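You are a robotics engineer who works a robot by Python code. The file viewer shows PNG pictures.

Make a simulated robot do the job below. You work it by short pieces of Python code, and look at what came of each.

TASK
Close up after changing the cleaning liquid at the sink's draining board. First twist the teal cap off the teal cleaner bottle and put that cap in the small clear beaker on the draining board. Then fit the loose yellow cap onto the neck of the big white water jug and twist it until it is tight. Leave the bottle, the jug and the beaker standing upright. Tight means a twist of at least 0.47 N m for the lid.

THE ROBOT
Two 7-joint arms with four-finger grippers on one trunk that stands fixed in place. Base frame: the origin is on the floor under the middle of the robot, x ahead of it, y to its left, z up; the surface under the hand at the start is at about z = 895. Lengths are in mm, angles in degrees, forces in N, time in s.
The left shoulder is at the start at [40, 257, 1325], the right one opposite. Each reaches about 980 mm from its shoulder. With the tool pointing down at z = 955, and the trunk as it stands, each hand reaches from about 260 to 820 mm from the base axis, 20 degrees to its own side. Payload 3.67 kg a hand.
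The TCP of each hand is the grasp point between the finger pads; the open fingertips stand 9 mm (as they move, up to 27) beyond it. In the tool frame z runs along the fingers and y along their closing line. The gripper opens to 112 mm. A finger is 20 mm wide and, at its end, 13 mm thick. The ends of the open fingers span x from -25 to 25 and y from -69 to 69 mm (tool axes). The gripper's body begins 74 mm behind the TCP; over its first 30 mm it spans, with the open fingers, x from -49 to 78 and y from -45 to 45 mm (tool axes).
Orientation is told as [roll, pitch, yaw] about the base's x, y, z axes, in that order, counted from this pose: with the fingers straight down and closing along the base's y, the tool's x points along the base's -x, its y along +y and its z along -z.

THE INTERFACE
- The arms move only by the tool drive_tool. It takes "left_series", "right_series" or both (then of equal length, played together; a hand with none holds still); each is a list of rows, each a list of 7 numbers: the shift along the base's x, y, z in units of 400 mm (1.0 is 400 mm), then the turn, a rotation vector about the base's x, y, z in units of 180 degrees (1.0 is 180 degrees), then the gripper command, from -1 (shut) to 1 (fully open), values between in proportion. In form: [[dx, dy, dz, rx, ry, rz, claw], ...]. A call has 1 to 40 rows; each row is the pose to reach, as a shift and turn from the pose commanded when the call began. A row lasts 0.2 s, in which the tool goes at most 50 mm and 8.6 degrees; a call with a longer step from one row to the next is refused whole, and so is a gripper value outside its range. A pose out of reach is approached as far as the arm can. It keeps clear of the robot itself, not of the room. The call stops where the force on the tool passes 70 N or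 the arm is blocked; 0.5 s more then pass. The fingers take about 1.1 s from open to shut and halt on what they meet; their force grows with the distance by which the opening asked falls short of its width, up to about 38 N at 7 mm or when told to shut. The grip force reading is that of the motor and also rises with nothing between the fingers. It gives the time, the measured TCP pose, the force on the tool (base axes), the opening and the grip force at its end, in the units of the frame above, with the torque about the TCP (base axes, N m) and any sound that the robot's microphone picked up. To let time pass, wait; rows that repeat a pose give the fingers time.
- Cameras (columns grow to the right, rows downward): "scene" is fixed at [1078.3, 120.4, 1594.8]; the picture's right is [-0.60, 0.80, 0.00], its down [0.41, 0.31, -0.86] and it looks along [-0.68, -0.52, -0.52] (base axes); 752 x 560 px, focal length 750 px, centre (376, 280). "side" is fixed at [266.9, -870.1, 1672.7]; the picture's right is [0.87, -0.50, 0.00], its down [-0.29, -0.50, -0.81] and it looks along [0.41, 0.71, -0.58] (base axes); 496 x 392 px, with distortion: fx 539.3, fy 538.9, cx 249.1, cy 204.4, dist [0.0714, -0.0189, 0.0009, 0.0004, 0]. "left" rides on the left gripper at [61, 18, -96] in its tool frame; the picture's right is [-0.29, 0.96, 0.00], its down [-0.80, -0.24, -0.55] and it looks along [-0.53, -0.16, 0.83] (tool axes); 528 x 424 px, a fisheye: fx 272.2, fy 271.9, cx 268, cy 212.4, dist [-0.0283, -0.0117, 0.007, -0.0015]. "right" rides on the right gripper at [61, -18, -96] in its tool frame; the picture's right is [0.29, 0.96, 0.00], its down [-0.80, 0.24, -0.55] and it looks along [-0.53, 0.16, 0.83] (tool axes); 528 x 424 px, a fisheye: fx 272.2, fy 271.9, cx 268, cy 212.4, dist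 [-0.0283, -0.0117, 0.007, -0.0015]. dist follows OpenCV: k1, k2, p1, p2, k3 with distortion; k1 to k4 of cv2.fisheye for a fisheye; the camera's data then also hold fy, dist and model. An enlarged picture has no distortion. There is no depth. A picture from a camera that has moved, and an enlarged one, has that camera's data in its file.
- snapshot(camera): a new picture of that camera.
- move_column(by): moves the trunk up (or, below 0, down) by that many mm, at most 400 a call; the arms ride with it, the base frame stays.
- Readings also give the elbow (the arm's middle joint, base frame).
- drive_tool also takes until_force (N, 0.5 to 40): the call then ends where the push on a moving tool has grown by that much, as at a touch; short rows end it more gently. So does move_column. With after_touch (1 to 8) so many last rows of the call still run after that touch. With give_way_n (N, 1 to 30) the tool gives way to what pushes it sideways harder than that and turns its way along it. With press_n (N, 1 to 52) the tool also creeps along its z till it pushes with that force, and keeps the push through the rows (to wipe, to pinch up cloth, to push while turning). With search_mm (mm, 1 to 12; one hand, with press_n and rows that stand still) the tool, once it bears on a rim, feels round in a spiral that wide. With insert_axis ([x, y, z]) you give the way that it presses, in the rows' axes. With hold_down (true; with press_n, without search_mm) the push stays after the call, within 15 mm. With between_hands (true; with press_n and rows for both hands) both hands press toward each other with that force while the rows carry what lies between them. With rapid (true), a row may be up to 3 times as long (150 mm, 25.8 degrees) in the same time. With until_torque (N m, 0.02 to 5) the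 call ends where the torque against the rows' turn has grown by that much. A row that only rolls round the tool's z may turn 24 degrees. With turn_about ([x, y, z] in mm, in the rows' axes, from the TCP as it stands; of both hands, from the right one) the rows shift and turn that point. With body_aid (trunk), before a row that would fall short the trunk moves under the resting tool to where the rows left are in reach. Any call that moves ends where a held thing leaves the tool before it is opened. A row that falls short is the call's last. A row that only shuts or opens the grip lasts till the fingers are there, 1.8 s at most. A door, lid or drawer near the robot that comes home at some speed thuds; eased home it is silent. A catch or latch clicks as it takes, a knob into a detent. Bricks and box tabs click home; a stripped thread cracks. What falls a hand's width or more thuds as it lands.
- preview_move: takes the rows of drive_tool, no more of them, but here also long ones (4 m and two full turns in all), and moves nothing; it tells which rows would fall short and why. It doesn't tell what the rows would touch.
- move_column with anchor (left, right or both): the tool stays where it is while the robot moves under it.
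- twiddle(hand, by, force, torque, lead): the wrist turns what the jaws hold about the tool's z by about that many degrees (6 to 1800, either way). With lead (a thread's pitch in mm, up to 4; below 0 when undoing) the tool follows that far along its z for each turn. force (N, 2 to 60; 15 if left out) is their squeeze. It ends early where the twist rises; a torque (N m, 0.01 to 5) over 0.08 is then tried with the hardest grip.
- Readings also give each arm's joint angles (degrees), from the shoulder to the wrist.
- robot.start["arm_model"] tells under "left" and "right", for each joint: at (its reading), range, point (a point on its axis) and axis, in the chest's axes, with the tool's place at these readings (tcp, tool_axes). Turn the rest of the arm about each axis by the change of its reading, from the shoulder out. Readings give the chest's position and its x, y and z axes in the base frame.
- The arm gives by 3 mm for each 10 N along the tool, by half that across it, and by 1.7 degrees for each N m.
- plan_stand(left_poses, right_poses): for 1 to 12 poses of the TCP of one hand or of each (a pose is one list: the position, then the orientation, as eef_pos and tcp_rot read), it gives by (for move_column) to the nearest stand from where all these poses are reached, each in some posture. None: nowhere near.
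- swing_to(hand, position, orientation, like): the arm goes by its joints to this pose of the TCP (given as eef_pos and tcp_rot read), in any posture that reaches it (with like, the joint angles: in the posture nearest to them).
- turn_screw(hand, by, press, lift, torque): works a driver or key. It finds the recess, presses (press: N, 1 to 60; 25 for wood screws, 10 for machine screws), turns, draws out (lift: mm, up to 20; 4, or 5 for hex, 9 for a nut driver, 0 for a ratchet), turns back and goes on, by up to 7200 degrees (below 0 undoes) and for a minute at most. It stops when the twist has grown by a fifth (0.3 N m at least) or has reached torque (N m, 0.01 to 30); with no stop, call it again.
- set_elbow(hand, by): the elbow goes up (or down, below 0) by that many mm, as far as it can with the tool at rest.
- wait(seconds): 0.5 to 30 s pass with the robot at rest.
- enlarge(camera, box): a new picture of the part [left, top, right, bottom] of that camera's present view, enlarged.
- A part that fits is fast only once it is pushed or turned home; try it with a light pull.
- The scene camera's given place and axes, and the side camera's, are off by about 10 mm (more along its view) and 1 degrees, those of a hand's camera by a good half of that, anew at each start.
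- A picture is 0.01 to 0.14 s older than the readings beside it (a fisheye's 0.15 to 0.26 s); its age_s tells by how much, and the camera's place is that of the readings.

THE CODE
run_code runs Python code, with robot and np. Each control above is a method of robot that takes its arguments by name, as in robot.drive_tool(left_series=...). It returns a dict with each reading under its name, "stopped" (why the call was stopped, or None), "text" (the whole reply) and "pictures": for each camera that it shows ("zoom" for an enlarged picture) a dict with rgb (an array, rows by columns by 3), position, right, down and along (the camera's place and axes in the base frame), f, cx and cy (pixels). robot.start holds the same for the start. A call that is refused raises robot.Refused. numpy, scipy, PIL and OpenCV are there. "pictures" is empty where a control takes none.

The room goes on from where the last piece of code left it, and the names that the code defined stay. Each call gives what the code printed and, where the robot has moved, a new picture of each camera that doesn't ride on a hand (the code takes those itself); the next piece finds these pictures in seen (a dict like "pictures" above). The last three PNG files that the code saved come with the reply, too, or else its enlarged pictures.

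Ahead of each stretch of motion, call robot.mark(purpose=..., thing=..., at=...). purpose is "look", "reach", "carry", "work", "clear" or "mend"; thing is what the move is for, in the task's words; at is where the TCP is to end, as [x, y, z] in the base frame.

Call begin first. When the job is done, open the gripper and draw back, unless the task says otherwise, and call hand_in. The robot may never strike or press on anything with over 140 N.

Request:
begin()

```text
The code runs in /workdir/runs/start0.
time_s: 0.0
left_eef_pos: [507.4, -17.6, 1377.8]
left_tcp_rot: [0.0, 0.0, 0.0]
left_wrist_force: [-0.4, -0.2, -0.7]
left_torque: [0.03, 0.0, 0.03]
left_width: 112.1
left_gripper_force: 0.1
left_joint angles: [115.1, 17.8, -82.5, 83.7, -67.1, 106.7, -109.1]
left_elbow: [348.6, 331.4, 1476.5]
right_eef_pos: [363.1, -444.2, 1354.6]
right_tcp_rot: [0.0, 0.1, -0.1]
right_wrist_force: [0.6, -0.6, -1.0]
right_torque: [-0.01, 0.0, -0.01]
right_width: 112.0
right_gripper_force: 0.0
right_joint angles: [29.0, 103.6, 3.4, 117.6, 117.5, -112.1, 29.8]
right_elbow: [24.8, -599.0, 1413.8]
trunk travel left (down, up): [-445.0, 69.0]
chest position: [4.0, -2.4, 1323.1]
chest axes: [[1.0, 0.0, -0.0037], [0.0, 1.0, 0.0019], [0.0037, -0.0019, 1.0]]
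at 0 s; pictures: scene, side
```

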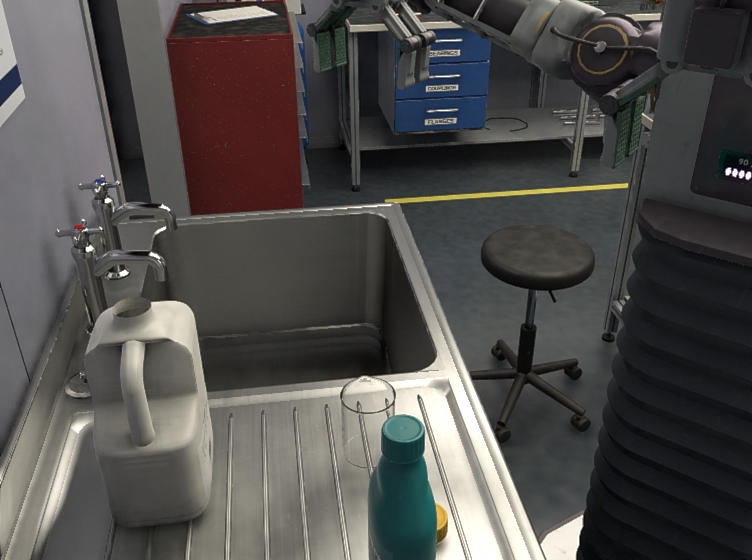

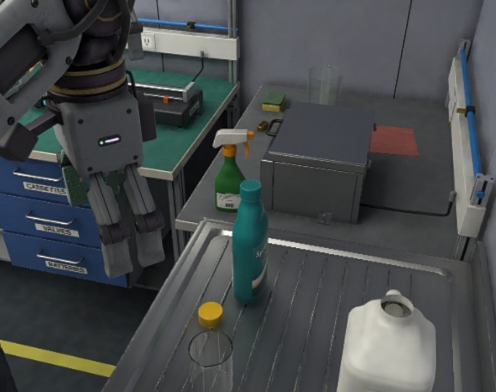

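```python
import numpy as np, cv2
from PIL import Image
print(robot.start.keys())
print(robot.start['arm_model'])
for c in ['scene','side','left','right']:
    r=robot.snapshot(camera=c)
    p=r['pictures'][c]
    print(c,{k:v for k,v in p.items() if k!='rgb'})
    globals()['P_'+c]=p
    Image.fromarray(p['rgb']).save(f'{c}0.png') if c in('left','right') else None
```

```text
dict_keys(['stopped', 'text', 'time_s', 'left_eef_pos', 'left_tcp_rot', 'left_wrist_force', 'left_torque', 'left_width', 'left_gripper_force', 'left_joint angles', 'left_elbow', 'right_eef_pos', 'right_tcp_rot', 'right_wrist_force', 'right_torque', 'right_width', 'right_gripper_force', 'right_joint angles', 'right_elbow', 'trunk travel left (down, up)', 'chest position', 'chest axes', 'pictures', 'arm_model'])
{'left': {'at': [115.11, 17.83, -82.51, 83.66, -67.12, 106.73, -109.08], 'range': [[-66.0, 170.0], [-23.0, 147.0], [-147.0, 147.0], [2.0, 144.0], [-164.0, 164.0], [-115.0, 115.0], [-172.0, 172.0]], 'point': [[35.1, 183.6, 0.7], [35.1, 259.1, 0.6], [125.8, 291.4, 43.4], [344.6, 336.4, 151.5], [411.4, 234.1, 201.1], [496.3, -11.4, 280.7], [496.6, -11.6, 225.7]], 'axis': [[0.0, -1.0, 0.0019], [-0.4277, 0.0017, 0.9039], [-0.8605, -0.307, -0.4066], [0.4601, -0.1258, -0.8789], [-0.3123, 0.9037, -0.2929], [0.9446, 0.3281, 0.0051], [-0.0066, 0.0033, 1.0]], 'slides': [False, False, False, False, False, False, False], 'tcp': [497.7, -12.1, 59.2], 'tool_axes': [[-1.0, -0.0013, -0.0066], [-0.0013, 1.0, -0.0033], [0.0066, -0.0033, -1.0]]}, 'right': {'at': [28.97, 103.59, 3.43, 117.55, 117.49, -112.15, 29.85], 'range': [[-66.0, 170.0], [-23.0, 147.0], [-147.0, 147.0], [2.0, 144.0], [-164.0, 164.0], [-115.0, 115.0], [-172.0, 172.0]], 'point': [[35.1, -178.6, 1.4], [35.1, -254.0, 1.5], [23.0, -356.5, 23.4],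 [22.1, -595.0, 91.7], [133.7, -563.5, 154.3], [351.2, -437.8, 257.8], [351.6, -437.9, 202.8]], 'axis': [[0.0, -1.0, 0.0019], [-0.8731, -0.0009, -0.4876], [-0.1146, -0.9716, 0.2071], [-0.5253, 0.2362, 0.8175], [0.8006, 0.4628, 0.3807], [0.4983, -0.867, 0.006], [0.0065, -0.0033, -1.0]], 'slides': [False, False, False, False, False, False, False], 'tcp': [352.7, -438.5, 36.3], 'tool_axes': [[-1.0, -0.0008, -0.0065], [-0.0007, 1.0, -0.0033], [0.0065, -0.0033, -1.0]]}}
scene {'position': array([1078.3,  120.4, 1594.8]), 'right': array([-0.603 ,  0.7977,  0.    ]), 'down': array([ 0.4115,  0.3111, -0.8567]), 'along': array([-0.6834, -0.5166, -0.5158]), 'f': 750.5, 'cx': 376.0, 'cy': 280.0, 'age_s': 0.052}
side {'position': array([ 266.9, -870.1, 1672.7]), 'right': array([ 0.8671, -0.4982,  0.    ]), 'down': array([-0.2896, -0.5041, -0.8136]), 'along': array([ 0.4053,  0.7055, -0.5814]), 'f': 539.3, 'cx': 249.1, 'cy': 204.4, 'fy': 538.9, 'dist': array([ 0.0714, -0.0189,  0.0009,  0.0004,  0.    ]), 'model': 'radial', 'age_s': 0.043}
left {'position': array([4.4610e+02, 1.4000e+00, 1.4755e+03]), 'right': array([2.861e-01, 9.582e-01, 4.000e-04]), 'down': array([ 0.7982, -0.2385,  0.5532]), 'along': array([ 0.5301, -0.1579, -0.833 ]), 'f': 272.2, 'cx': 268.0, 'cy': 212.4, 'fy': 271.9, 'dist': array([-0.0283, -0.0117,  0.007 , -0.0015]), 'model': 'fisheye', 'age_s': 0.225}
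right {'position': array([ 301.5, -462.2, 1451.8]), 'right': array([-2.887e-01,  9.574e-01, -2.000e-04]), 'down': array([0.7973, 0.2405, 0.5536]), 'along': array([ 0.53  ,  0.1597, -0.8328]), 'f': 272.2, 'cx': 268.0, 'cy': 212.4, 'fy': 271.9, 'dist': array([-0.0283, -0.0117,  0.007 , -0.0015]), 'model': 'fisheye', 'age_s': 0.192}
at 0 s; pictures: left0.png, right0.png
```

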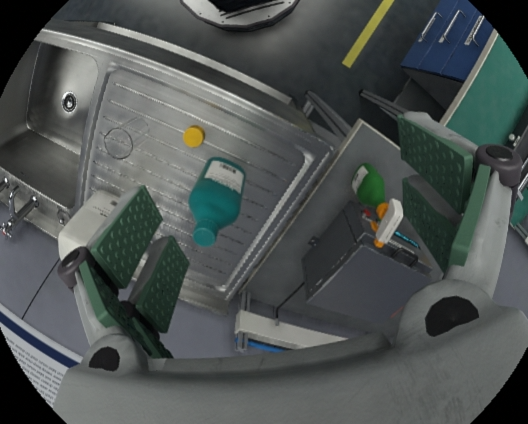

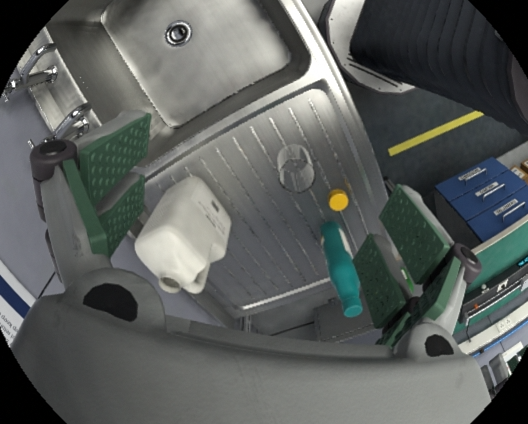

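```python
Z={}
def zoom(cam,box,name):
    r=robot.enlarge(camera=cam,box=box)
    p=r['pictures']['zoom']; Z[name]=p
    Image.fromarray(p['rgb']).save(name+'.png')
    print(name,p['rgb'].shape,{k:v for k,v in p.items() if k!='rgb'})
    return p
zoom('scene',[300,360,500,560],'sc_bot')
zoom('scene',[40,270,300,530],'sc_jug')
zoom('side',[150,170,370,390],'si_bot')
```

```text
sc_bot (560, 752, 3) {'position': array([1078.3,  120.4, 1594.8]), 'right': array([-0.603 ,  0.7977,  0.    ]), 'down': array([ 0.4115,  0.3111, -0.8567]), 'along': array([-0.6834, -0.5166, -0.5158]), 'f': 2101.4, 'cx': 308.8, 'cy': -224.0, 'age_s': 0.052}
sc_jug (560, 752, 3) {'position': array([1078.3,  120.4, 1594.8]), 'right': array([-0.603 ,  0.7977,  0.    ]), 'down': array([ 0.4115,  0.3111, -0.8567]), 'along': array([-0.6834, -0.5166, -0.5158]), 'f': 1616.5, 'cx': 809.8, 'cy': 21.5, 'age_s': 0.052}
si_bot (388, 496, 3) {'position': array([ 266.9, -870.1, 1672.7]), 'right': array([ 0.8671, -0.4982,  0.    ]), 'down': array([-0.2896, -0.5041, -0.8136]), 'along': array([ 0.4053,  0.7055, -0.5814]), 'f': 957.7, 'cx': 228.8, 'cy': 60.9, 'age_s': 0.043}
at 0 s; pictures: sc_bot.png, sc_jug.png, si_bot.png
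```

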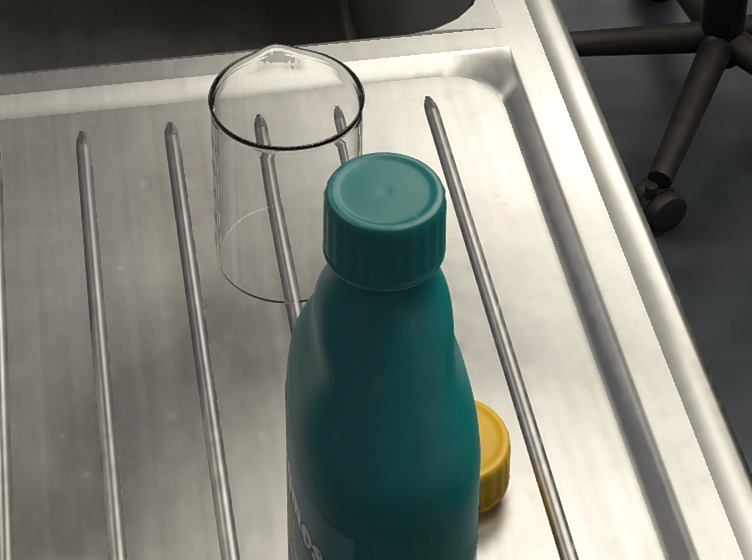

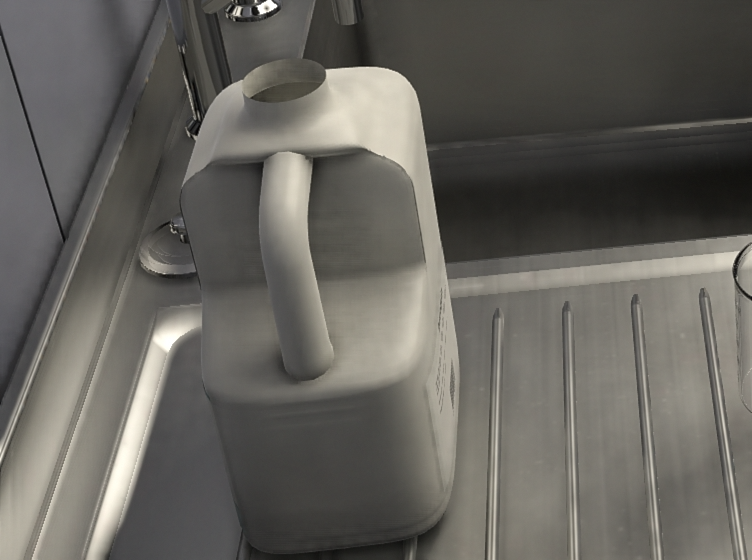

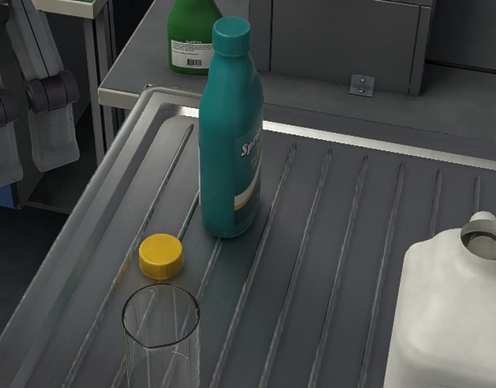

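```python
zoom('side',[320,270,460,392],'si_jug')
zoom('left',[90,100,270,280],'l_bot')
zoom('right',[120,130,380,340],'r_all')
```

```text
si_jug (388, 496, 3) {'position': array([ 266.9, -870.1, 1672.7]), 'right': array([ 0.8671, -0.4982,  0.    ]), 'down': array([-0.2896, -0.5041, -0.8136]), 'along': array([ 0.4053,  0.7055, -0.5814]), 'f': 1729.2, 'cx': -198.7, 'cy': -208.0, 'age_s': 0.043}
l_bot (528, 528, 3) {'position': array([4.4610e+02, 1.4000e+00, 1.4755e+03]), 'right': array([2.861e-01, 9.582e-01, 4.000e-04]), 'down': array([ 0.7982, -0.2385,  0.5532]), 'along': array([ 0.5301, -0.1579, -0.833 ]), 'f': 613.4, 'cx': 522.9, 'cy': 335.2, 'age_s': 0.225}
r_all (528, 528, 3) {'position': array([ 301.5, -462.2, 1451.8]), 'right': array([-2.887e-01,  9.574e-01, -2.000e-04]), 'down': array([0.7973, 0.2405, 0.5536]), 'along': array([ 0.53  ,  0.1597, -0.8328]), 'f': 454.5, 'cx': 308.2, 'cy': 211.4, 'age_s': 0.192}
at 0 s; pictures: si_jug.png, l_bot.png, r_all.png
```

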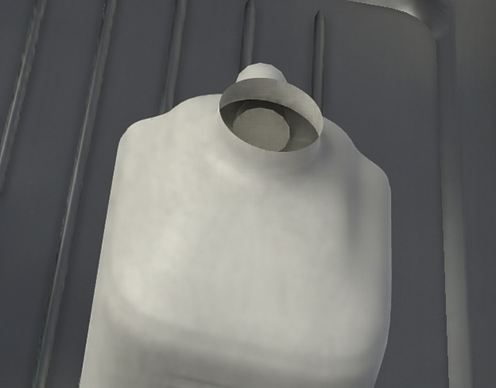

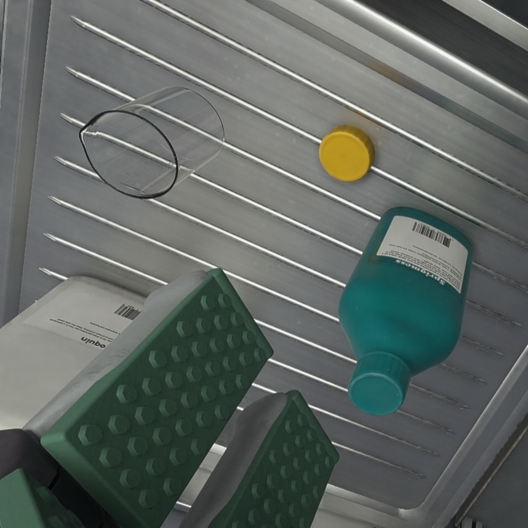

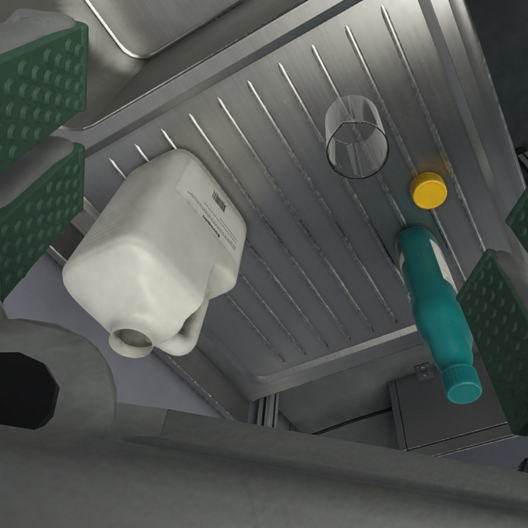

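```python
def ray(p,uv):
    u,v=uv
    if 'dist' in p and p.get('model')=='fisheye':
        K=np.array([[p['f'],0,p['cx']],[0,p['fy'],p['cy']],[0,0,1]])
        x,y=cv2.fisheye.undistortPoints(np.array([[[u,v]]],float),K,np.array(p['dist'],float))[0,0]
    elif 'dist' in p:
        K=np.array([[p['f'],0,p['cx']],[0,p['fy'],p['cy']],[0,0,1]])
        x,y=cv2.undistortPoints(np.array([[[u,v]]],float),K,np.array(p['dist'],float))[0,0]
    else:
        x=(u-p['cx'])/p['f']; y=(v-p['cy'])/p['f']
    d=np.array(p['along'])+x*np.array(p['right'])+y*np.array(p['down'])
    return np.array(p['position'],float),d/np.linalg.norm(d)
def tri(obs):
    A=np.zeros((3,3));b=np.zeros(3);R=[]
    for p,uv in obs:
        o,d=ray(p,uv);M=np.eye(3)-np.outer(d,d);A+=M;b+=M@o;R.append((o,M))
    X=np.linalg.solve(A,b)
    return X.round(1),[round(float(np.linalg.norm(M@(X-o))),1) for o,M in R]
def proj(p,X):
    d=np.asarray(X,float)-np.array(p['position'])
    z=d@np.array(p['along'])
    return np.stack([p['cx']+p['f']*(d@np.array(p['right']))/z,p['cy']+p['f']*(d@np.array(p['down']))/z],-1)
def onz(p,uv,z):
    o,d=ray(p,uv);return (o+d*(z-o[2])/d[2]).round(1)
F={'teal':[('sc_bot',(385,189)),('si_bot',(231.5,26)),('l_bot',(376,394)),('r_all',(463.5,391))],
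'yel':[('si_bot',(160.5,247.5)),('l_bot',(345.5,156)),('r_all',(430,193))],
'beak':[('sc_bot',(286.5,99)),('si_bot',(160.5,316)),('l_bot',(130,154.5)),('r_all',(357.5,149))],
'neck':[('sc_jug',(284,80)),('si_jug',(271.5,115.5)),('r_all',(131,343))]}
for k,v in F.items():
    print(k,tri([(Z[n],uv) for n,uv in v]))
    if k!='neck': print('  hands',tri([(Z[n],uv) for n,uv in v if n[0] in 'lr']))
```

```text
teal (array([ 671.2, -169.1, 1143.5]), [9.4, 4.9, 4.3, 4.3])
  hands (array([ 673.7, -172.1, 1145.6]), [0.0, 0.0])
yel (array([ 566.2, -205.8,  909.9]), [3.2, 1.7, 1.7])
  hands (array([ 567.2, -205.5,  911.8]), [0.3, 0.3])
beak (array([ 499.3, -341. ,  981.3]), [9.1, 3.0, 5.0, 4.1])
  hands (array([ 501.2, -343.8,  985.2]), [0.1, 0.1])
neck (array([ 689.8, -523.4, 1143.9]), [9.5, 3.5, 7.9])
at 0 s; pictures: none, as the robot has not moved
```

```python
def projd(p,X):
    X=np.asarray(X,float); sh=X.shape[:-1]
    d=X.reshape(-1,3)-np.array(p['position'])
    C=np.stack([d@np.array(p['right']),d@np.array(p['down']),d@np.array(p['along'])],-1)
    if p.get('model')=='fisheye':
        r=np.hypot(C[:,0],C[:,1]); th=np.arctan2(r,C[:,2]); k=p['dist']
        td=th*(1+k[0]*th**2+k[1]*th**4+k[2]*th**6+k[3]*th**8)
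        uv=np.stack([p['cx']+p['f']*td*C[:,0]/r,p['cy']+p['fy']*td*C[:,1]/r],-1)
    elif p.get('model')=='radial':
        K=np.array([[p['f'],0,p['cx']],[0,p['fy'],p['cy']],[0,0,1]])
        uv=cv2.projectPoints(C.reshape(-1,1,3),np.zeros(3),np.zeros(3),K,np.array(p['dist'],float))[0].reshape(-1,2)
    else:
        uv=np.stack([p['cx']+p['f']*C[:,0]/C[:,2],p['cy']+p['f']*C[:,1]/C[:,2]],-1)
    return uv.reshape(*sh,2)
def topview(p,z=895,xr=(150,1050),yr=(-850,200),s=1.25):
    xs=np.arange(xr[1],xr[0],-s); ys=np.arange(yr[1],yr[0],-s)
    Y,X=np.meshgrid(ys,xs)
    uv=projd(p,np.stack([X,Y,np.full_like(X,z)],-1)).astype(np.float32)
    im=cv2.remap(p['rgb'],uv[...,0],uv[...,1],cv2.INTER_CUBIC)
    for x in range(int(np.ceil(xr[0]/100)*100),xr[1],100):
        r=int((xr[1]-x)/s); cv2.line(im,(0,r),(im.shape[1],r),(255,0,0),1); cv2.putText(im,str(x),(0,r),0,0.4,(255,255,0))
    for y in range(int(np.ceil(yr[0]/100)*100),yr[1],100):
        c=int((yr[1]-y)/s); cv2.line(im,(c,0),(c,im.shape[0]),(255,0,0),1); cv2.putText(im,str(y),(c,10),0,0.4,(255,255,0))
    return im
Image.fromarray(topview(P_left)).save('tl.png')
Image.fromarray(topview(P_right)).save('tr.png')
Image.fromarray(topview(P_side)).save('ts.png')
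```

```text
at 0 s; pictures: tl.png, tr.png, ts.png
```

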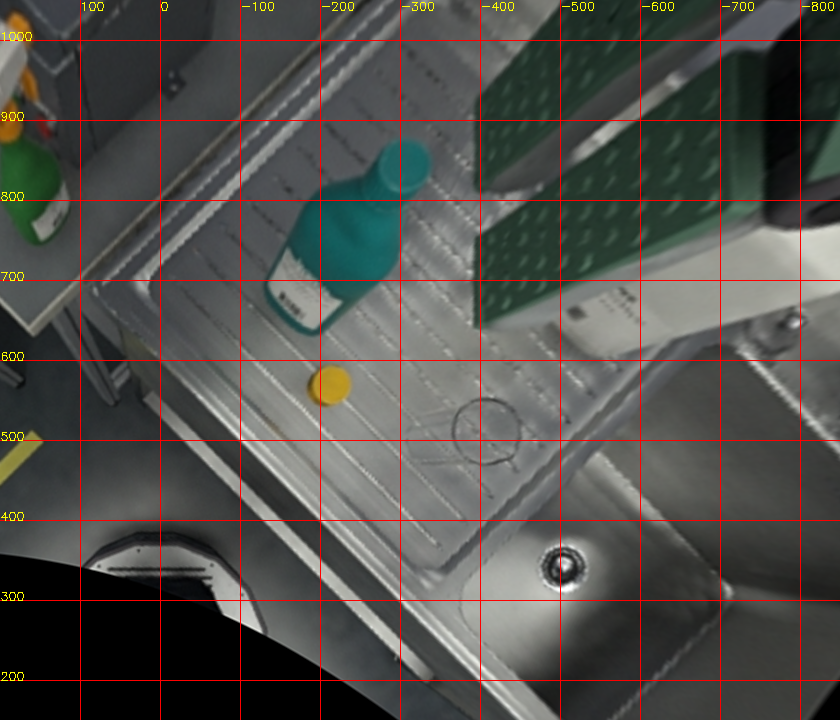

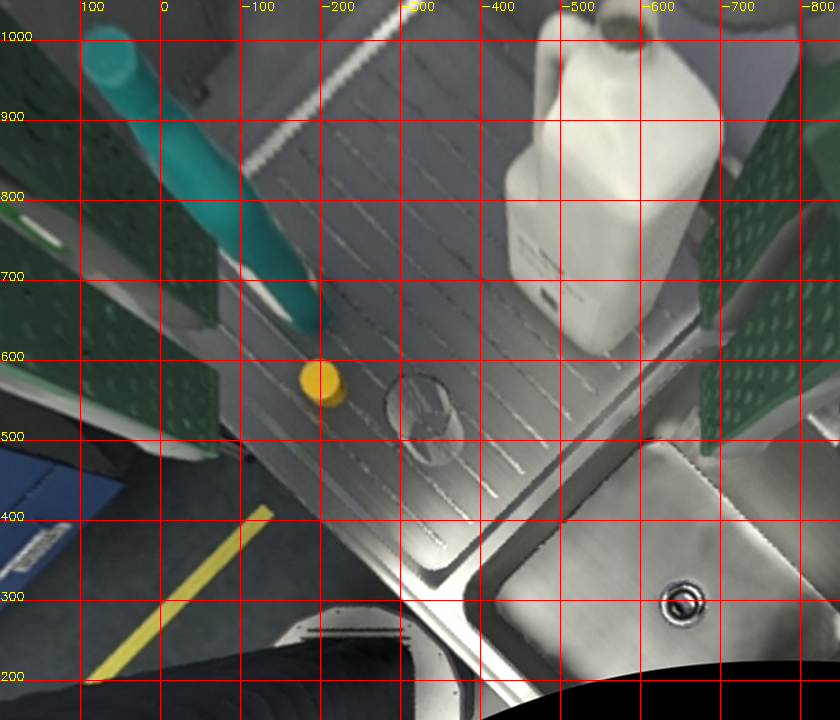

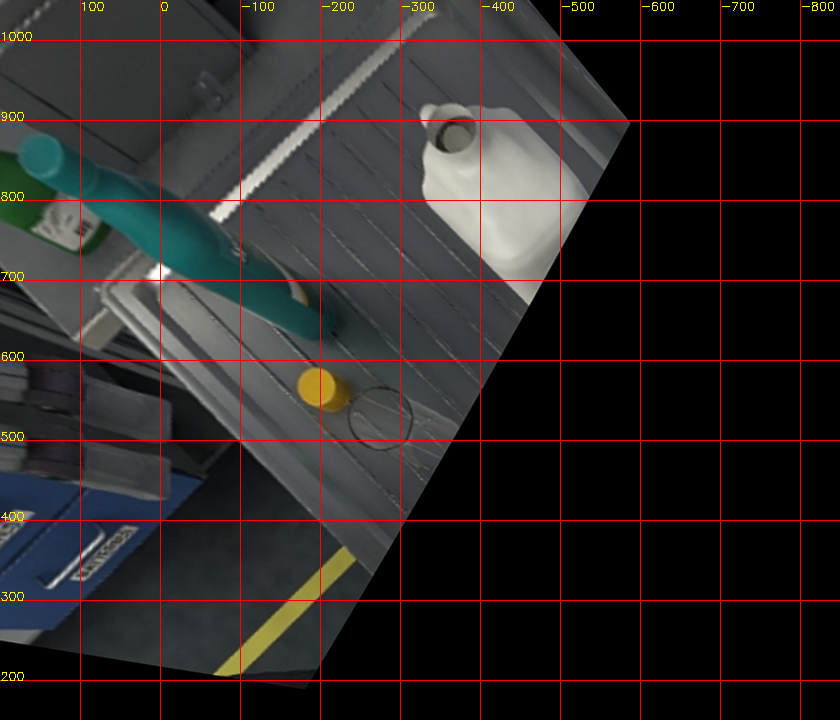

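```python
zoom('left',[165,150,270,255],'l_b2')
zoom('right',[290,215,400,325],'r_b2')
zoom('side',[180,172,320,312],'si_b2')
```

```text
l_b2 (528, 528, 3) {'position': array([4.4610e+02, 1.4000e+00, 1.4755e+03]), 'right': array([2.861e-01, 9.582e-01, 4.000e-04]), 'down': array([ 0.7982, -0.2385,  0.5532]), 'along': array([ 0.5301, -0.1579, -0.833 ]), 'f': 1270.7, 'cx': 518.3, 'cy': 314.9, 'age_s': 0.225}
r_b2 (528, 528, 3) {'position': array([ 301.5, -462.2, 1451.8]), 'right': array([-2.887e-01,  9.574e-01, -2.000e-04]), 'down': array([0.7973, 0.2405, 0.5536]), 'along': array([ 0.53  ,  0.1597, -0.8328]), 'f': 1071.2, 'cx': -86.9, 'cy': -3.7, 'age_s': 0.192}
si_b2 (388, 496, 3) {'position': array([ 266.9, -870.1, 1672.7]), 'right': array([ 0.8671, -0.4982,  0.    ]), 'down': array([-0.2896, -0.5041, -0.8136]), 'along': array([ 0.4053,  0.7055, -0.5814]), 'f': 1496.3, 'cx': 245.4, 'cy': 90.0, 'age_s': 0.043}
at 0 s; pictures: l_b2.png, r_b2.png, si_b2.png
```

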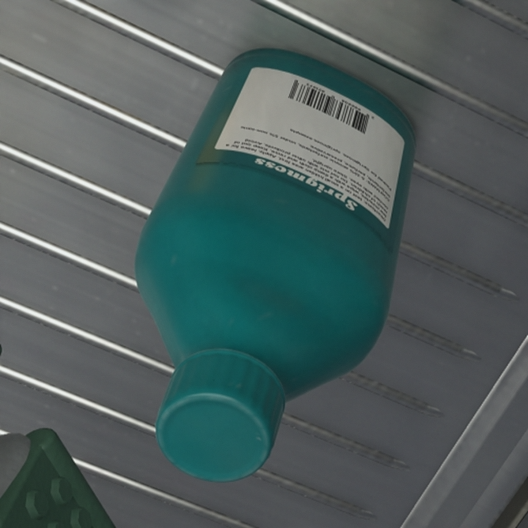

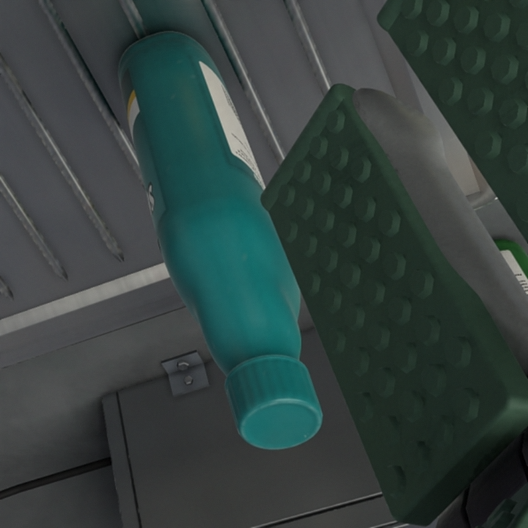

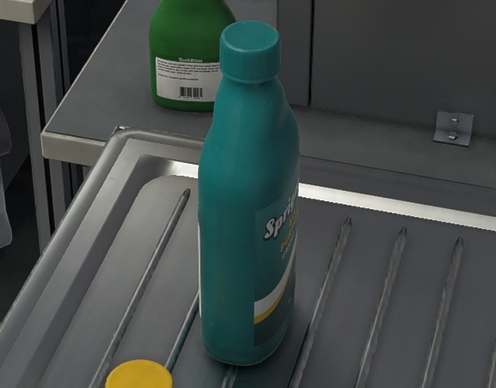

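```python
zoom('left',[85,70,215,200],'l_r')
zoom('right',[185,90,355,220],'r_r')
zoom('scene',[210,340,450,520],'sc_r')
```

```text
l_r (528, 528, 3) {'position': array([4.4610e+02, 1.4000e+00, 1.4755e+03]), 'right': array([2.861e-01, 9.582e-01, 4.000e-04]), 'down': array([ 0.7982, -0.2385,  0.5532]), 'along': array([ 0.5301, -0.1579, -0.833 ]), 'f': 707.2, 'cx': 667.5, 'cy': 540.3, 'age_s': 0.225}
r_r (528, 528, 3) {'position': array([ 301.5, -462.2, 1451.8]), 'right': array([-2.887e-01,  9.574e-01, -2.000e-04]), 'down': array([0.7973, 0.2405, 0.5536]), 'along': array([ 0.53  ,  0.1597, -0.8328]), 'f': 750.1, 'cx': 257.1, 'cy': 443.5, 'age_s': 0.192}
sc_r (560, 752, 3) {'position': array([1078.3,  120.4, 1594.8]), 'right': array([-0.603 ,  0.7977,  0.    ]), 'down': array([ 0.4115,  0.3111, -0.8567]), 'along': array([-0.6834, -0.5166, -0.5158]), 'f': 2334.9, 'cx': 519.1, 'cy': -186.7, 'age_s': 0.052}
at 0 s; pictures: l_r.png, r_r.png, sc_r.png
```

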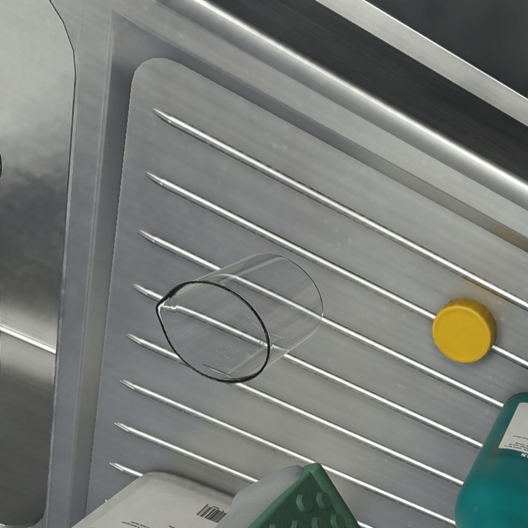

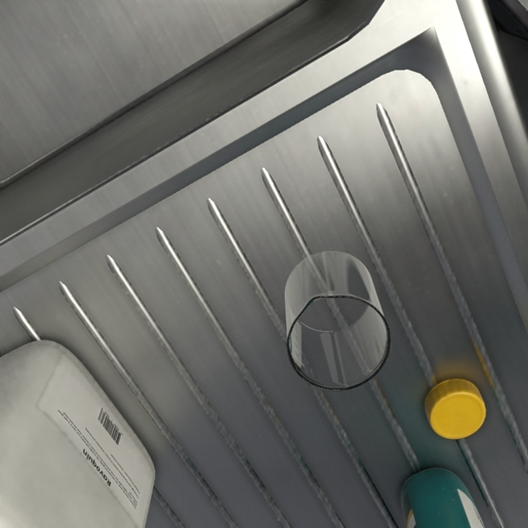

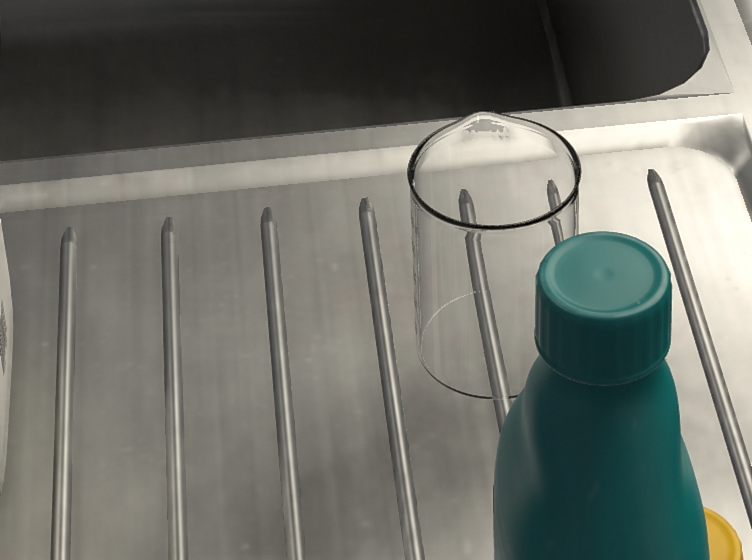

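```python
for uv in [(517,294),(479,356),(442,412),(409,466),(375,514)]: print('l',onz(Z['l_b2'],uv,893))
for uv in [(122,261),(66,279),(12,298)]: print('r',onz(Z['r_b2'],uv,893))
for uv in [(188,190),(349,218),(405,228),(460,237)]: print('s',onz(Z['si_b2'],uv,893))
L=[(154,110),(146,173),(139,231),(133,285),(126,335),(120,381),(115,424),(110,463)]
Rr=[(379,103),(320,136),(264,168),(210,199),(158,228),(109,256),(61,282),(15,308)]
S=[(652,170),(552,180),(463,190),(365,198),(267,208),(168,218),(69,228)]
for i in range(8): print(tri([(Z['l_r'],L[i]),(Z['r_r'],Rr[i])]), onz(Z['sc_r'],S[i],893) if i<7 else '')
zoom('scene',[290,0,460,110],'sc_rg')
zoom('scene',[560,50,720,180],'sc_lg')
zoom('side',[30,130,200,290],'si_rg')
```

```text
l [ 803.5 -105.8  893. ]
l [ 837.  -138.1  893. ]
l [ 868.9 -170.7  893. ]
l [ 901.9 -202.6  893. ]
l [ 932.2 -235.3  893. ]
r [ 840.  -136.4  893. ]
r [ 870.5 -169.4  893. ]
r [ 902.4 -201.5  893. ]
s [699.4 -22.8 893. ]
s [ 794.6 -118.1  893. ]
s [ 826.4 -150.5  893. ]
s [ 857.8 -181.   893. ]
(array([ 364.3, -354.8,  887.5]), [0.3, 0.3]) [ 367.6 -339.4  893. ]
(array([ 396.4, -386.9,  888.1]), [0.3, 0.3]) [ 401.4 -372.2  893. ]
(array([ 428.5, -418.6,  889. ]), [0.3, 0.3]) [ 431.8 -400.7  893. ]
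(array([ 461.1, -450.3,  889.5]), [0.4, 0.4]) [ 463.2 -433.   893. ]
(array([ 493. , -482.4,  890.9]), [0.3, 0.3]) [ 495.4 -464.   893. ]
(array([ 524.7, -513.7,  892.4]), [0.2, 0.2]) [ 527.5 -495.1  893. ]
(array([ 556.7, -545.9,  892.1]), [0.1, 0.1]) [ 559.2 -525.9  893. ]
(array([ 588.3, -577.6,  892.6]), [0.5, 0.5]) 
sc_rg (560, 752, 3) {'position': array([1078.3,  120.4, 1594.8]), 'right': array([-0.603 ,  0.7977,  0.    ]), 'down': array([ 0.4115,  0.3111, -0.8567]), 'along': array([-0.6834, -0.5166, -0.5158]), 'f': 3319.9, 'cx': 380.4, 'cy': 1238.6, 'age_s': 0.052}
sc_lg (560, 752, 3) {'position': array([1078.3,  120.4, 1594.8]), 'right': array([-0.603 ,  0.7977,  0.    ]), 'down': array([ 0.4115,  0.3111, -0.8567]), 'along': array([-0.6834, -0.5166, -0.5158]), 'f': 3232.9, 'cx': -761.2, 'cy': 990.8, 'age_s': 0.052}
si_rg (388, 496, 3) {'position': array([ 266.9, -870.1, 1672.7]), 'right': array([ 0.8671, -0.4982,  0.    ]), 'down': array([-0.2896, -0.5041, -0.8136]), 'along': array([ 0.4053,  0.7055, -0.5814]), 'f': 1309.1, 'cx': 570.4, 'cy': 180.4, 'age_s': 0.043}
at 0 s; pictures: sc_rg.png, sc_lg.png, si_rg.png
```

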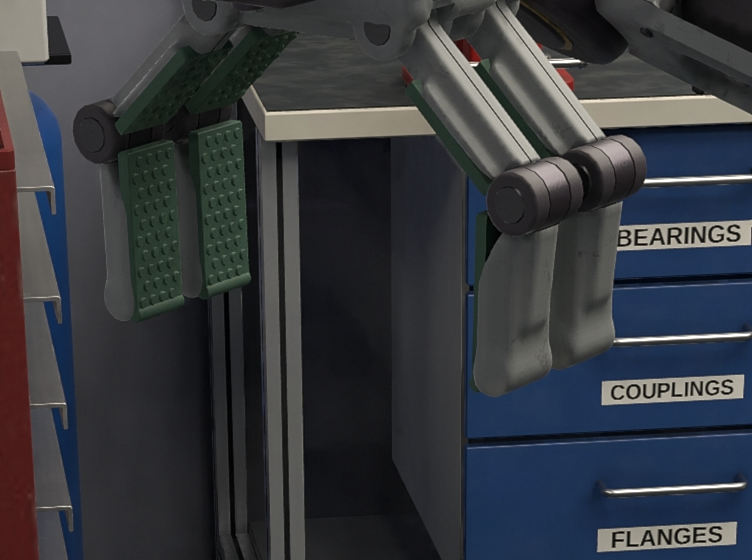

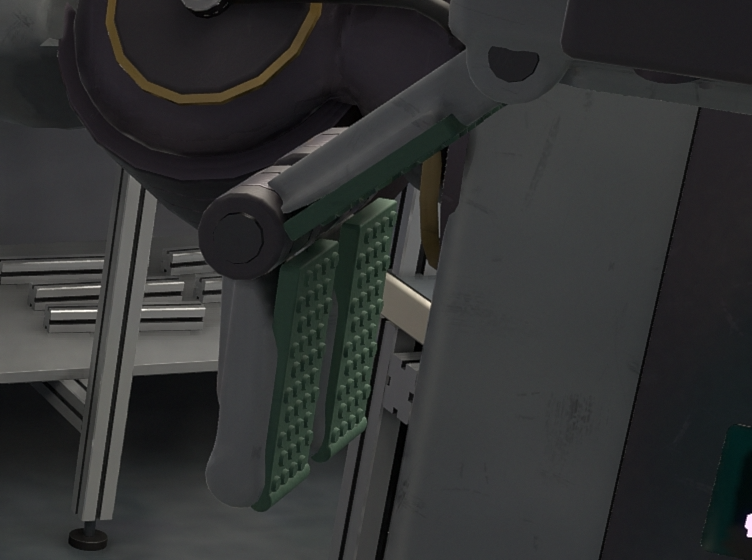

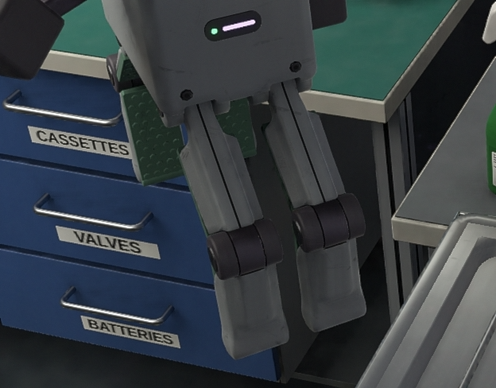

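```python
from scipy.spatial.transform import Rotation as Rot
from scipy.optimize import least_squares
R0=np.diag([-1.,1,-1])
def Rof(rpy): return Rot.from_euler('xyz',rpy,degrees=True).as_matrix()@R0
def rpyof(R): return Rot.from_matrix(R@R0.T).as_euler('xyz',degrees=True)
st=robot.start
def T(h,s,pt): return np.array(s[h+'_eef_pos'])+Rof(s[h+'_tcp_rot'])@np.array(pt,float)
for n,h,y in [('sc_rg','right',-56),('sc_lg','left',-56),('si_rg','right',56),('l_bot','left',-56),('r_all','right',-56),('r_b2','right',56)]:
    print(n,[proj(Z[n],T(h,st,(x,y,9))).round(0).tolist() for x in(-25,-5,5,25)])
zoom('right',[60,90,190,220],'r_f1')
zoom('right',[335,165,465,295],'r_f2')
zoom('left',[375,95,505,225],'l_f2')
for n,h,y in [('r_f1','right',-56),('r_f2','right',56),('l_f2','left',56)]:
    print(n,[proj(Z[n],T(h,st,(x,y,9))).round(0).tolist() for x in(-25,-5,5,25)])
```

```text
sc_rg [[96.0, 288.0], [143.0, 273.0], [166.0, 265.0], [211.0, 251.0]]
sc_lg [[195.0, 490.0], [238.0, 457.0], [258.0, 441.0], [299.0, 411.0]]
si_rg [[266.0, 154.0], [221.0, 166.0], [199.0, 173.0], [153.0, 186.0]]
l_bot [[325.0, 451.0], [284.0, 388.0], [261.0, 353.0], [208.0, 273.0]]
r_all [[91.0, 215.0], [93.0, 154.0], [95.0, 119.0], [99.0, 38.0]]
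r_b2 [[249.0, 202.0], [321.0, 92.0], [361.0, 31.0], [453.0, -109.0]]
r_f1 (528, 528, 3) {'position': array([ 301.5, -462.2, 1451.8]), 'right': array([-2.887e-01,  9.574e-01, -2.000e-04]), 'down': array([0.7973, 0.2405, 0.5536]), 'along': array([ 0.53  ,  0.1597, -0.8328]), 'f': 644.6, 'cx': 718.2, 'cy': 463.8, 'age_s': 0.192}
r_f2 (528, 528, 3) {'position': array([ 301.5, -462.2, 1451.8]), 'right': array([-2.887e-01,  9.574e-01, -2.000e-04]), 'down': array([0.7973, 0.2405, 0.5536]), 'along': array([ 0.53  ,  0.1597, -0.8328]), 'f': 753.3, 'cx': -190.1, 'cy': 196.7, 'age_s': 0.192}
l_f2 (528, 528, 3) {'position': array([4.4610e+02, 1.4000e+00, 1.4755e+03]), 'right': array([2.861e-01, 9.582e-01, 4.000e-04]), 'down': array([ 0.7982, -0.2385,  0.5532]), 'along': array([ 0.5301, -0.1579, -0.833 ]), 'f': 527.9, 'cx': -220.3, 'cy': 431.8, 'age_s': 0.225}
r_f1 [[410.0, 469.0], [414.0, 382.0], [416.0, 332.0], [421.0, 218.0]]
r_f2 [[46.0, 341.0], [97.0, 264.0], [125.0, 221.0], [190.0, 123.0]]
l_f2 [[26.0, 436.0], [23.0, 365.0], [21.0, 325.0], [16.0, 231.0]]
at 0 s; pictures: r_f1.png, r_f2.png, l_f2.png
```

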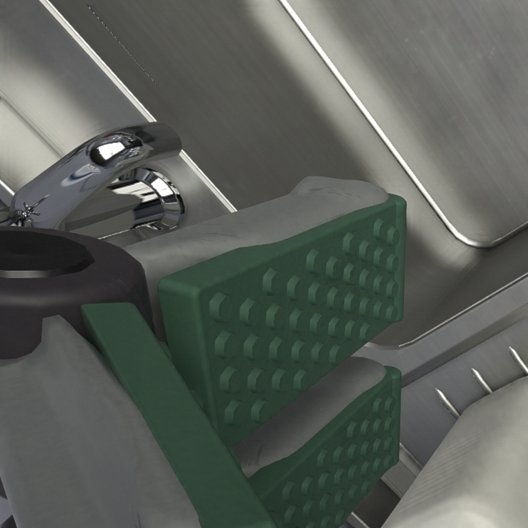

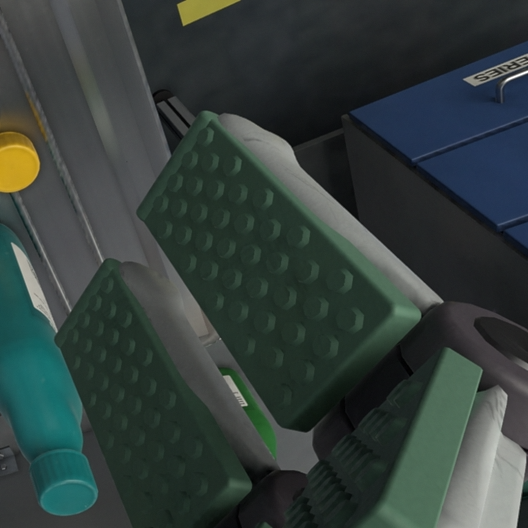

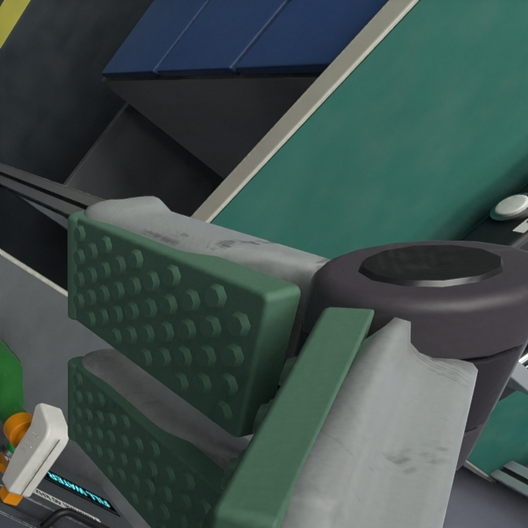

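```python
CAMS=['scene','side','left','right']
def camof(n): return {'sc':'scene','si':'side','l':'left','r':'right'}[n.split('_')[0]]
CORR={c:np.zeros(6) for c in CAMS}
def fix(p,c6):
    A=np.stack([p['right'],p['down'],p['along']],1).astype(float)
    U,_,Vt=np.linalg.svd(A);A=U@Vt
    B=A@Rot.from_rotvec(np.radians(c6[3:])).as_matrix()
    q=dict(p); q['position']=np.array(p['position'])+A@c6[:3]
    q['right'],q['down'],q['along']=B[:,0],B[:,1],B[:,2]
    return q
def C(n): return fix(Z[n],CORR[camof(n)])
F={'teal':[('sc_r',(604,272)),('si_b2',(251,36)),('l_b2',(213,438)),('r_b2',(280,424))],
'yel':[('si_bot',(160.5,247.5)),('l_r',(462.5,334)),('r_r',(457.5,414))],
'beak':[('sc_r',(494.5,173)),('si_bot',(160.5,316)),('l_r',(215,332)),('r_r',(338.5,342))],
'neck':[('sc_jug',(284,80)),('si_jug',(271.5,115.5)),('r_all',(131,343))],
'f5':[('l_b2',(479,356)),('r_b2',(122,261)),('si_b2',(405,228))],
'f6':[('l_b2',(442,412)),('r_b2',(66,279)),('si_b2',(460,237))],
'f4':[('l_b2',(517,294)),('si_b2',(349,218))],
'f7':[('l_b2',(409,466)),('r_b2',(12,298)),('si_bot',(402,163))],
'f8':[('l_b2',(375,514)),('si_bot',(439,169))]}
for i in range(8):
    F[f'r{i+1}']=[('l_r',L[i]),('r_r',Rr[i])]+([('sc_r',S[i])] if i<7 and i not in(1,2) else [])
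TIPS=[('r_f1','right',st,-1,[(398,462),(400,372),(402,319),(406,200)]),
('r_f2','right',st,1,[(55,338),(107,260),(137,212),(204,111)]),
('l_f2','left',st,1,[(69,438),(69,362),(68,317),(69,216)]),
('l_bot','left',st,-1,[(338,455),(293,391),(273,353),(219,268)]),
('sc_rg','right',st,-1,[(138,320),(183,305),(205,297),(250,283)]),
('sc_lg','left',st,-1,[(264,511),(310,474),(324,461),(367,425)]),
('si_rg','right',st,1,[(256,153),None,None,(143,185)])]
def BA(F,verbose=True):
    names=list(F); X0=np.array([tri([(C(n),uv) for n,uv in F[k]])[0] for k in names])
    def res(v):
        c={k:v[6*i:6*i+6] for i,k in enumerate(CAMS)}; g=v[24:28]; X=v[28:].reshape(-1,3); r=[]
        PP={}
        def PC(n):
            if n not in PP: PP[n]=fix(Z[n],c[camof(n)])
            return PP[n]
        for k in CAMS:
            s=np.array([7,7,12,.7,.7,.7]) if k in('scene','side') else np.array([4,4,6,.4,.4,.4])
            r+=list(c[k]/s)
        r+=list(g/0.8)
        for k,x in zip(names,X):
            for n,uv in F[k]:
                p=PC(n); d=np.linalg.norm(x-p['position'])
                r+=list((proj(p,x)-uv)/p['f']*d/(0.8 if k[0] in 'f' else 0.5))
        for n,h,s,sg,uvs in TIPS:
            p=PC(n)
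            for x,uv in zip((-25-g[0],-5-g[1],5+g[1],25+g[0]),uvs):
                if uv is None: continue
                W=T(h,s,(x,sg*(56+g[2]),9+g[3])); d=np.linalg.norm(W-p['position'])
                r+=list((proj(p,W)-uv)/p['f']*d/(1.0 if n[0]=='s' else 0.5))
        return np.array(r)
    v0=np.concatenate([CORR[k] for k in CAMS]+[np.zeros(4),X0.ravel()])
    o=least_squares(res,v0,loss='soft_l1',f_scale=2)
    for i,k in enumerate(CAMS): CORR[k]=o.x[6*i:6*i+6]
    cov=np.linalg.inv(o.jac.T@o.jac); sd=np.sqrt(np.diag(cov))[28:].reshape(-1,3)
    PT=dict(zip(names,o.x[28:].reshape(-1,3)))
    if verbose:
        print('rms',np.sqrt(np.mean(o.fun**2)),'max',abs(o.fun).max(),'g',o.x[24:28].round(2))
        for k in CAMS: print(k,CORR[k].round(2))
        for k,s in zip(names,sd): print(k,PT[k].round(1),s.round(1),tri([(C(n),uv) for n,uv in F[k]])[1])
    return PT
PT=BA(F)
```

```text
rms 0.6089725838011139 max 2.73947781028699 g [ 0.02  0.08  0.58 -0.05]
scene [-19.18  -1.11  -2.68   0.37   0.29   0.64]
side [ 2.07 -1.55  1.82  0.03  0.08 -0.62]
left [-5.36  0.35  6.82  0.12 -0.19 -0.21]
right [ 1.51  2.31  3.49  0.4  -0.57 -0.16]
teal [ 672.4 -177.6 1144.9] [1.1 0.7 1.4] [0.1, 0.3, 0.2, 0.3]
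yel [ 567.  -212.3  913.2] [1.8 0.9 1.9] [0.9, 0.2, 1.0]
beak [ 502.1 -348.1  985.6] [1.4 0.9 1.4] [0.4, 0.4, 0.4, 0.4]
neck [ 692.6 -528.5 1149.9] [1.1 1.1 1.6] [0.1, 0.2, 0.1]
f5 [ 835.8 -145.4  890.8] [2.5 1.2 2.8] [0.7, 1.1, 0.5]
f6 [ 866.4 -177.6  891.8] [2.5 1.2 2.8] [0.4, 0.5, 0.3]
f4 [ 802.8 -113.5  889.9] [2.4 1.2 2.8] [0.6, 0.6]
f7 [ 898.6 -209.2  890.9] [2.6 1.3 2.9] [0.7, 0.6, 1.2]
f8 [ 928.7 -241.2  892. ] [2.6 1.4 3. ] [0.0, 0.0]
r1 [ 365.6 -359.6  890.1] [1.8 1.  1.7] [0.5, 0.4, 0.5]
r2 [ 397.4 -391.8  889.8] [1.8 1.  1.7] [0.1, 0.1]
r3 [ 429.3 -423.2  890.5] [1.8 1.1 1.8] [0.1, 0.1]
r4 [ 461.6 -454.7  891.3] [1.7 1.2 1.8] [0.4, 0.1, 0.3]
r5 [ 493.5 -486.9  891.8] [1.7 1.2 1.8] [0.1, 0.2, 0.1]
r6 [ 525.3 -518.7  892.2] [1.7 1.3 1.9] [0.4, 0.5, 0.5]
r7 [ 557.1 -550.7  892.1] [1.7 1.4 1.9] [0.4, 0.5, 0.2]
r8 [ 588.4 -582.   892.8] [1.8 1.7 2.2] [0.3, 0.3]
at 0 s; pictures: none, as the robot has not moved
```

```python
# support widths from outline points: every outline point of a vertical wall gives a tangent line in the plan
def tangent(n,uv,c):
    o,d=ray(C(n),uv); h=d[:2]/np.linalg.norm(d[:2]); nn=np.array([-h[1],h[0]]); s=nn@(o[:2]-c)
    t=(c-o[:2])@h/np.linalg.norm(d[:2]); z=o[2]+t*d[2]
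    if s<0: nn,s=-nn,-s
    return round(np.degrees(np.arctan2(nn[1],nn[0])),1),round(s,1),round(z)
c=PT['teal'][:2]
for n,pts in [('l_b2',[(222,75),(185,148),(150,217),(136,265),(416,140),(402,232),(392,295),(156,425),(283,410)]),
 ('r_b2',[(120,75),(142,180),(160,245),(210,55),(260,175),(226,378),(321,410)]),
 ('si_b2',[(202,335),(199,260),(199,180),(294,310),(297,230),(299,150),(220,65),(280,45)]),
 ('sc_bot',[(289,550),(286,400),(478,550),(479,430),(323,240),(446,230)])]:
    print(n,[tangent(n,uv,c) for uv in pts])
def ring(c,a,b,hd,z,e=2,n=60):
    t=np.linspace(0,2*np.pi,n); x=a*np.sign(np.cos(t))*abs(np.cos(t))**(2/e); y=b*np.sign(np.sin(t))*abs(np.sin(t))**(2/e)
    h=np.radians(hd); return np.stack([c[0]+x*np.cos(h)-y*np.sin(h),c[1]+x*np.sin(h)+y*np.cos(h),np.full(n,z)],-1)
def overlay(n,rings,col=(255,0,0)):
    im=Z[n]['rgb'].copy(); p=C(n)
    for r in rings:
        cv2.polylines(im,[(proj(p,r)*16).astype(np.int32)],False,col,1,cv2.LINE_AA,4)
    return im
def sheet(ims,name):
    H=max(i.shape[0] for i in ims)
    Image.fromarray(np.hstack([np.pad(i,((0,H-i.shape[0]),(0,0),(0,0))) for i in ims])).save(name)
rs=[ring(c,47,25,42,z,2.6) for z in(897,1000,1055)]+[ring(c,18,18,0,z) for z in(1145,1122)]
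sheet([overlay(n,rs) for n in('l_b2','r_b2','si_b2')],'ov.png')
```

```text
l_b2 [(np.float64(-137.6), np.float64(48.9), 902), (np.float64(-137.6), np.float64(49.0), 981), (np.float64(-137.6), np.float64(49.0), 1041), (np.float64(-137.0), np.float64(45.8), 1074), (np.float64(62.5), np.float64(49.8), 901), (np.float64(62.6), np.float64(50.3), 992), (np.float64(62.6), np.float64(50.4), 1042), (np.float64(-131.4), np.float64(18.4), 1148), (np.float64(56.4), np.float64(19.8), 1122)]
r_b2 [(np.float64(-56.5), np.float64(32.2), 871), (np.float64(-56.8), np.float64(34.5), 973), (np.float64(-56.6), np.float64(33.4), 1026), (np.float64(131.0), np.float64(28.3), 876), (np.float64(131.3), np.float64(30.9), 993), (np.float64(-54.7), np.float64(18.0), 1116), (np.float64(129.9), np.float64(19.2), 1143)]
si_b2 [(np.float64(152.2), np.float64(33.3), 879), (np.float64(152.3), np.float64(34.9), 953), (np.float64(152.3), np.float64(34.3), 1027), (np.float64(-32.7), np.float64(34.3), 906), (np.float64(-32.7), np.float64(34.2), 983), (np.float64(-32.6), np.float64(33.5), 1054), (np.float64(151.2), np.float64(19.9), 1122), (np.float64(-31.5), np.float64(18.7), 1138)]
sc_bot [(np.float64(-52.2), np.float64(32.5), 976), (np.float64(-52.2), np.float64(32.6), 1052), (np.float64(120.2), np.float64(34.9), 979), (np.float64(120.4), np.float64(33.2), 1040), (np.float64(-53.6), np.float64(19.8), 1123), (np.float64(121.9), np.float64(19.6), 1129)]
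at 0 s; pictures: ov.png
```

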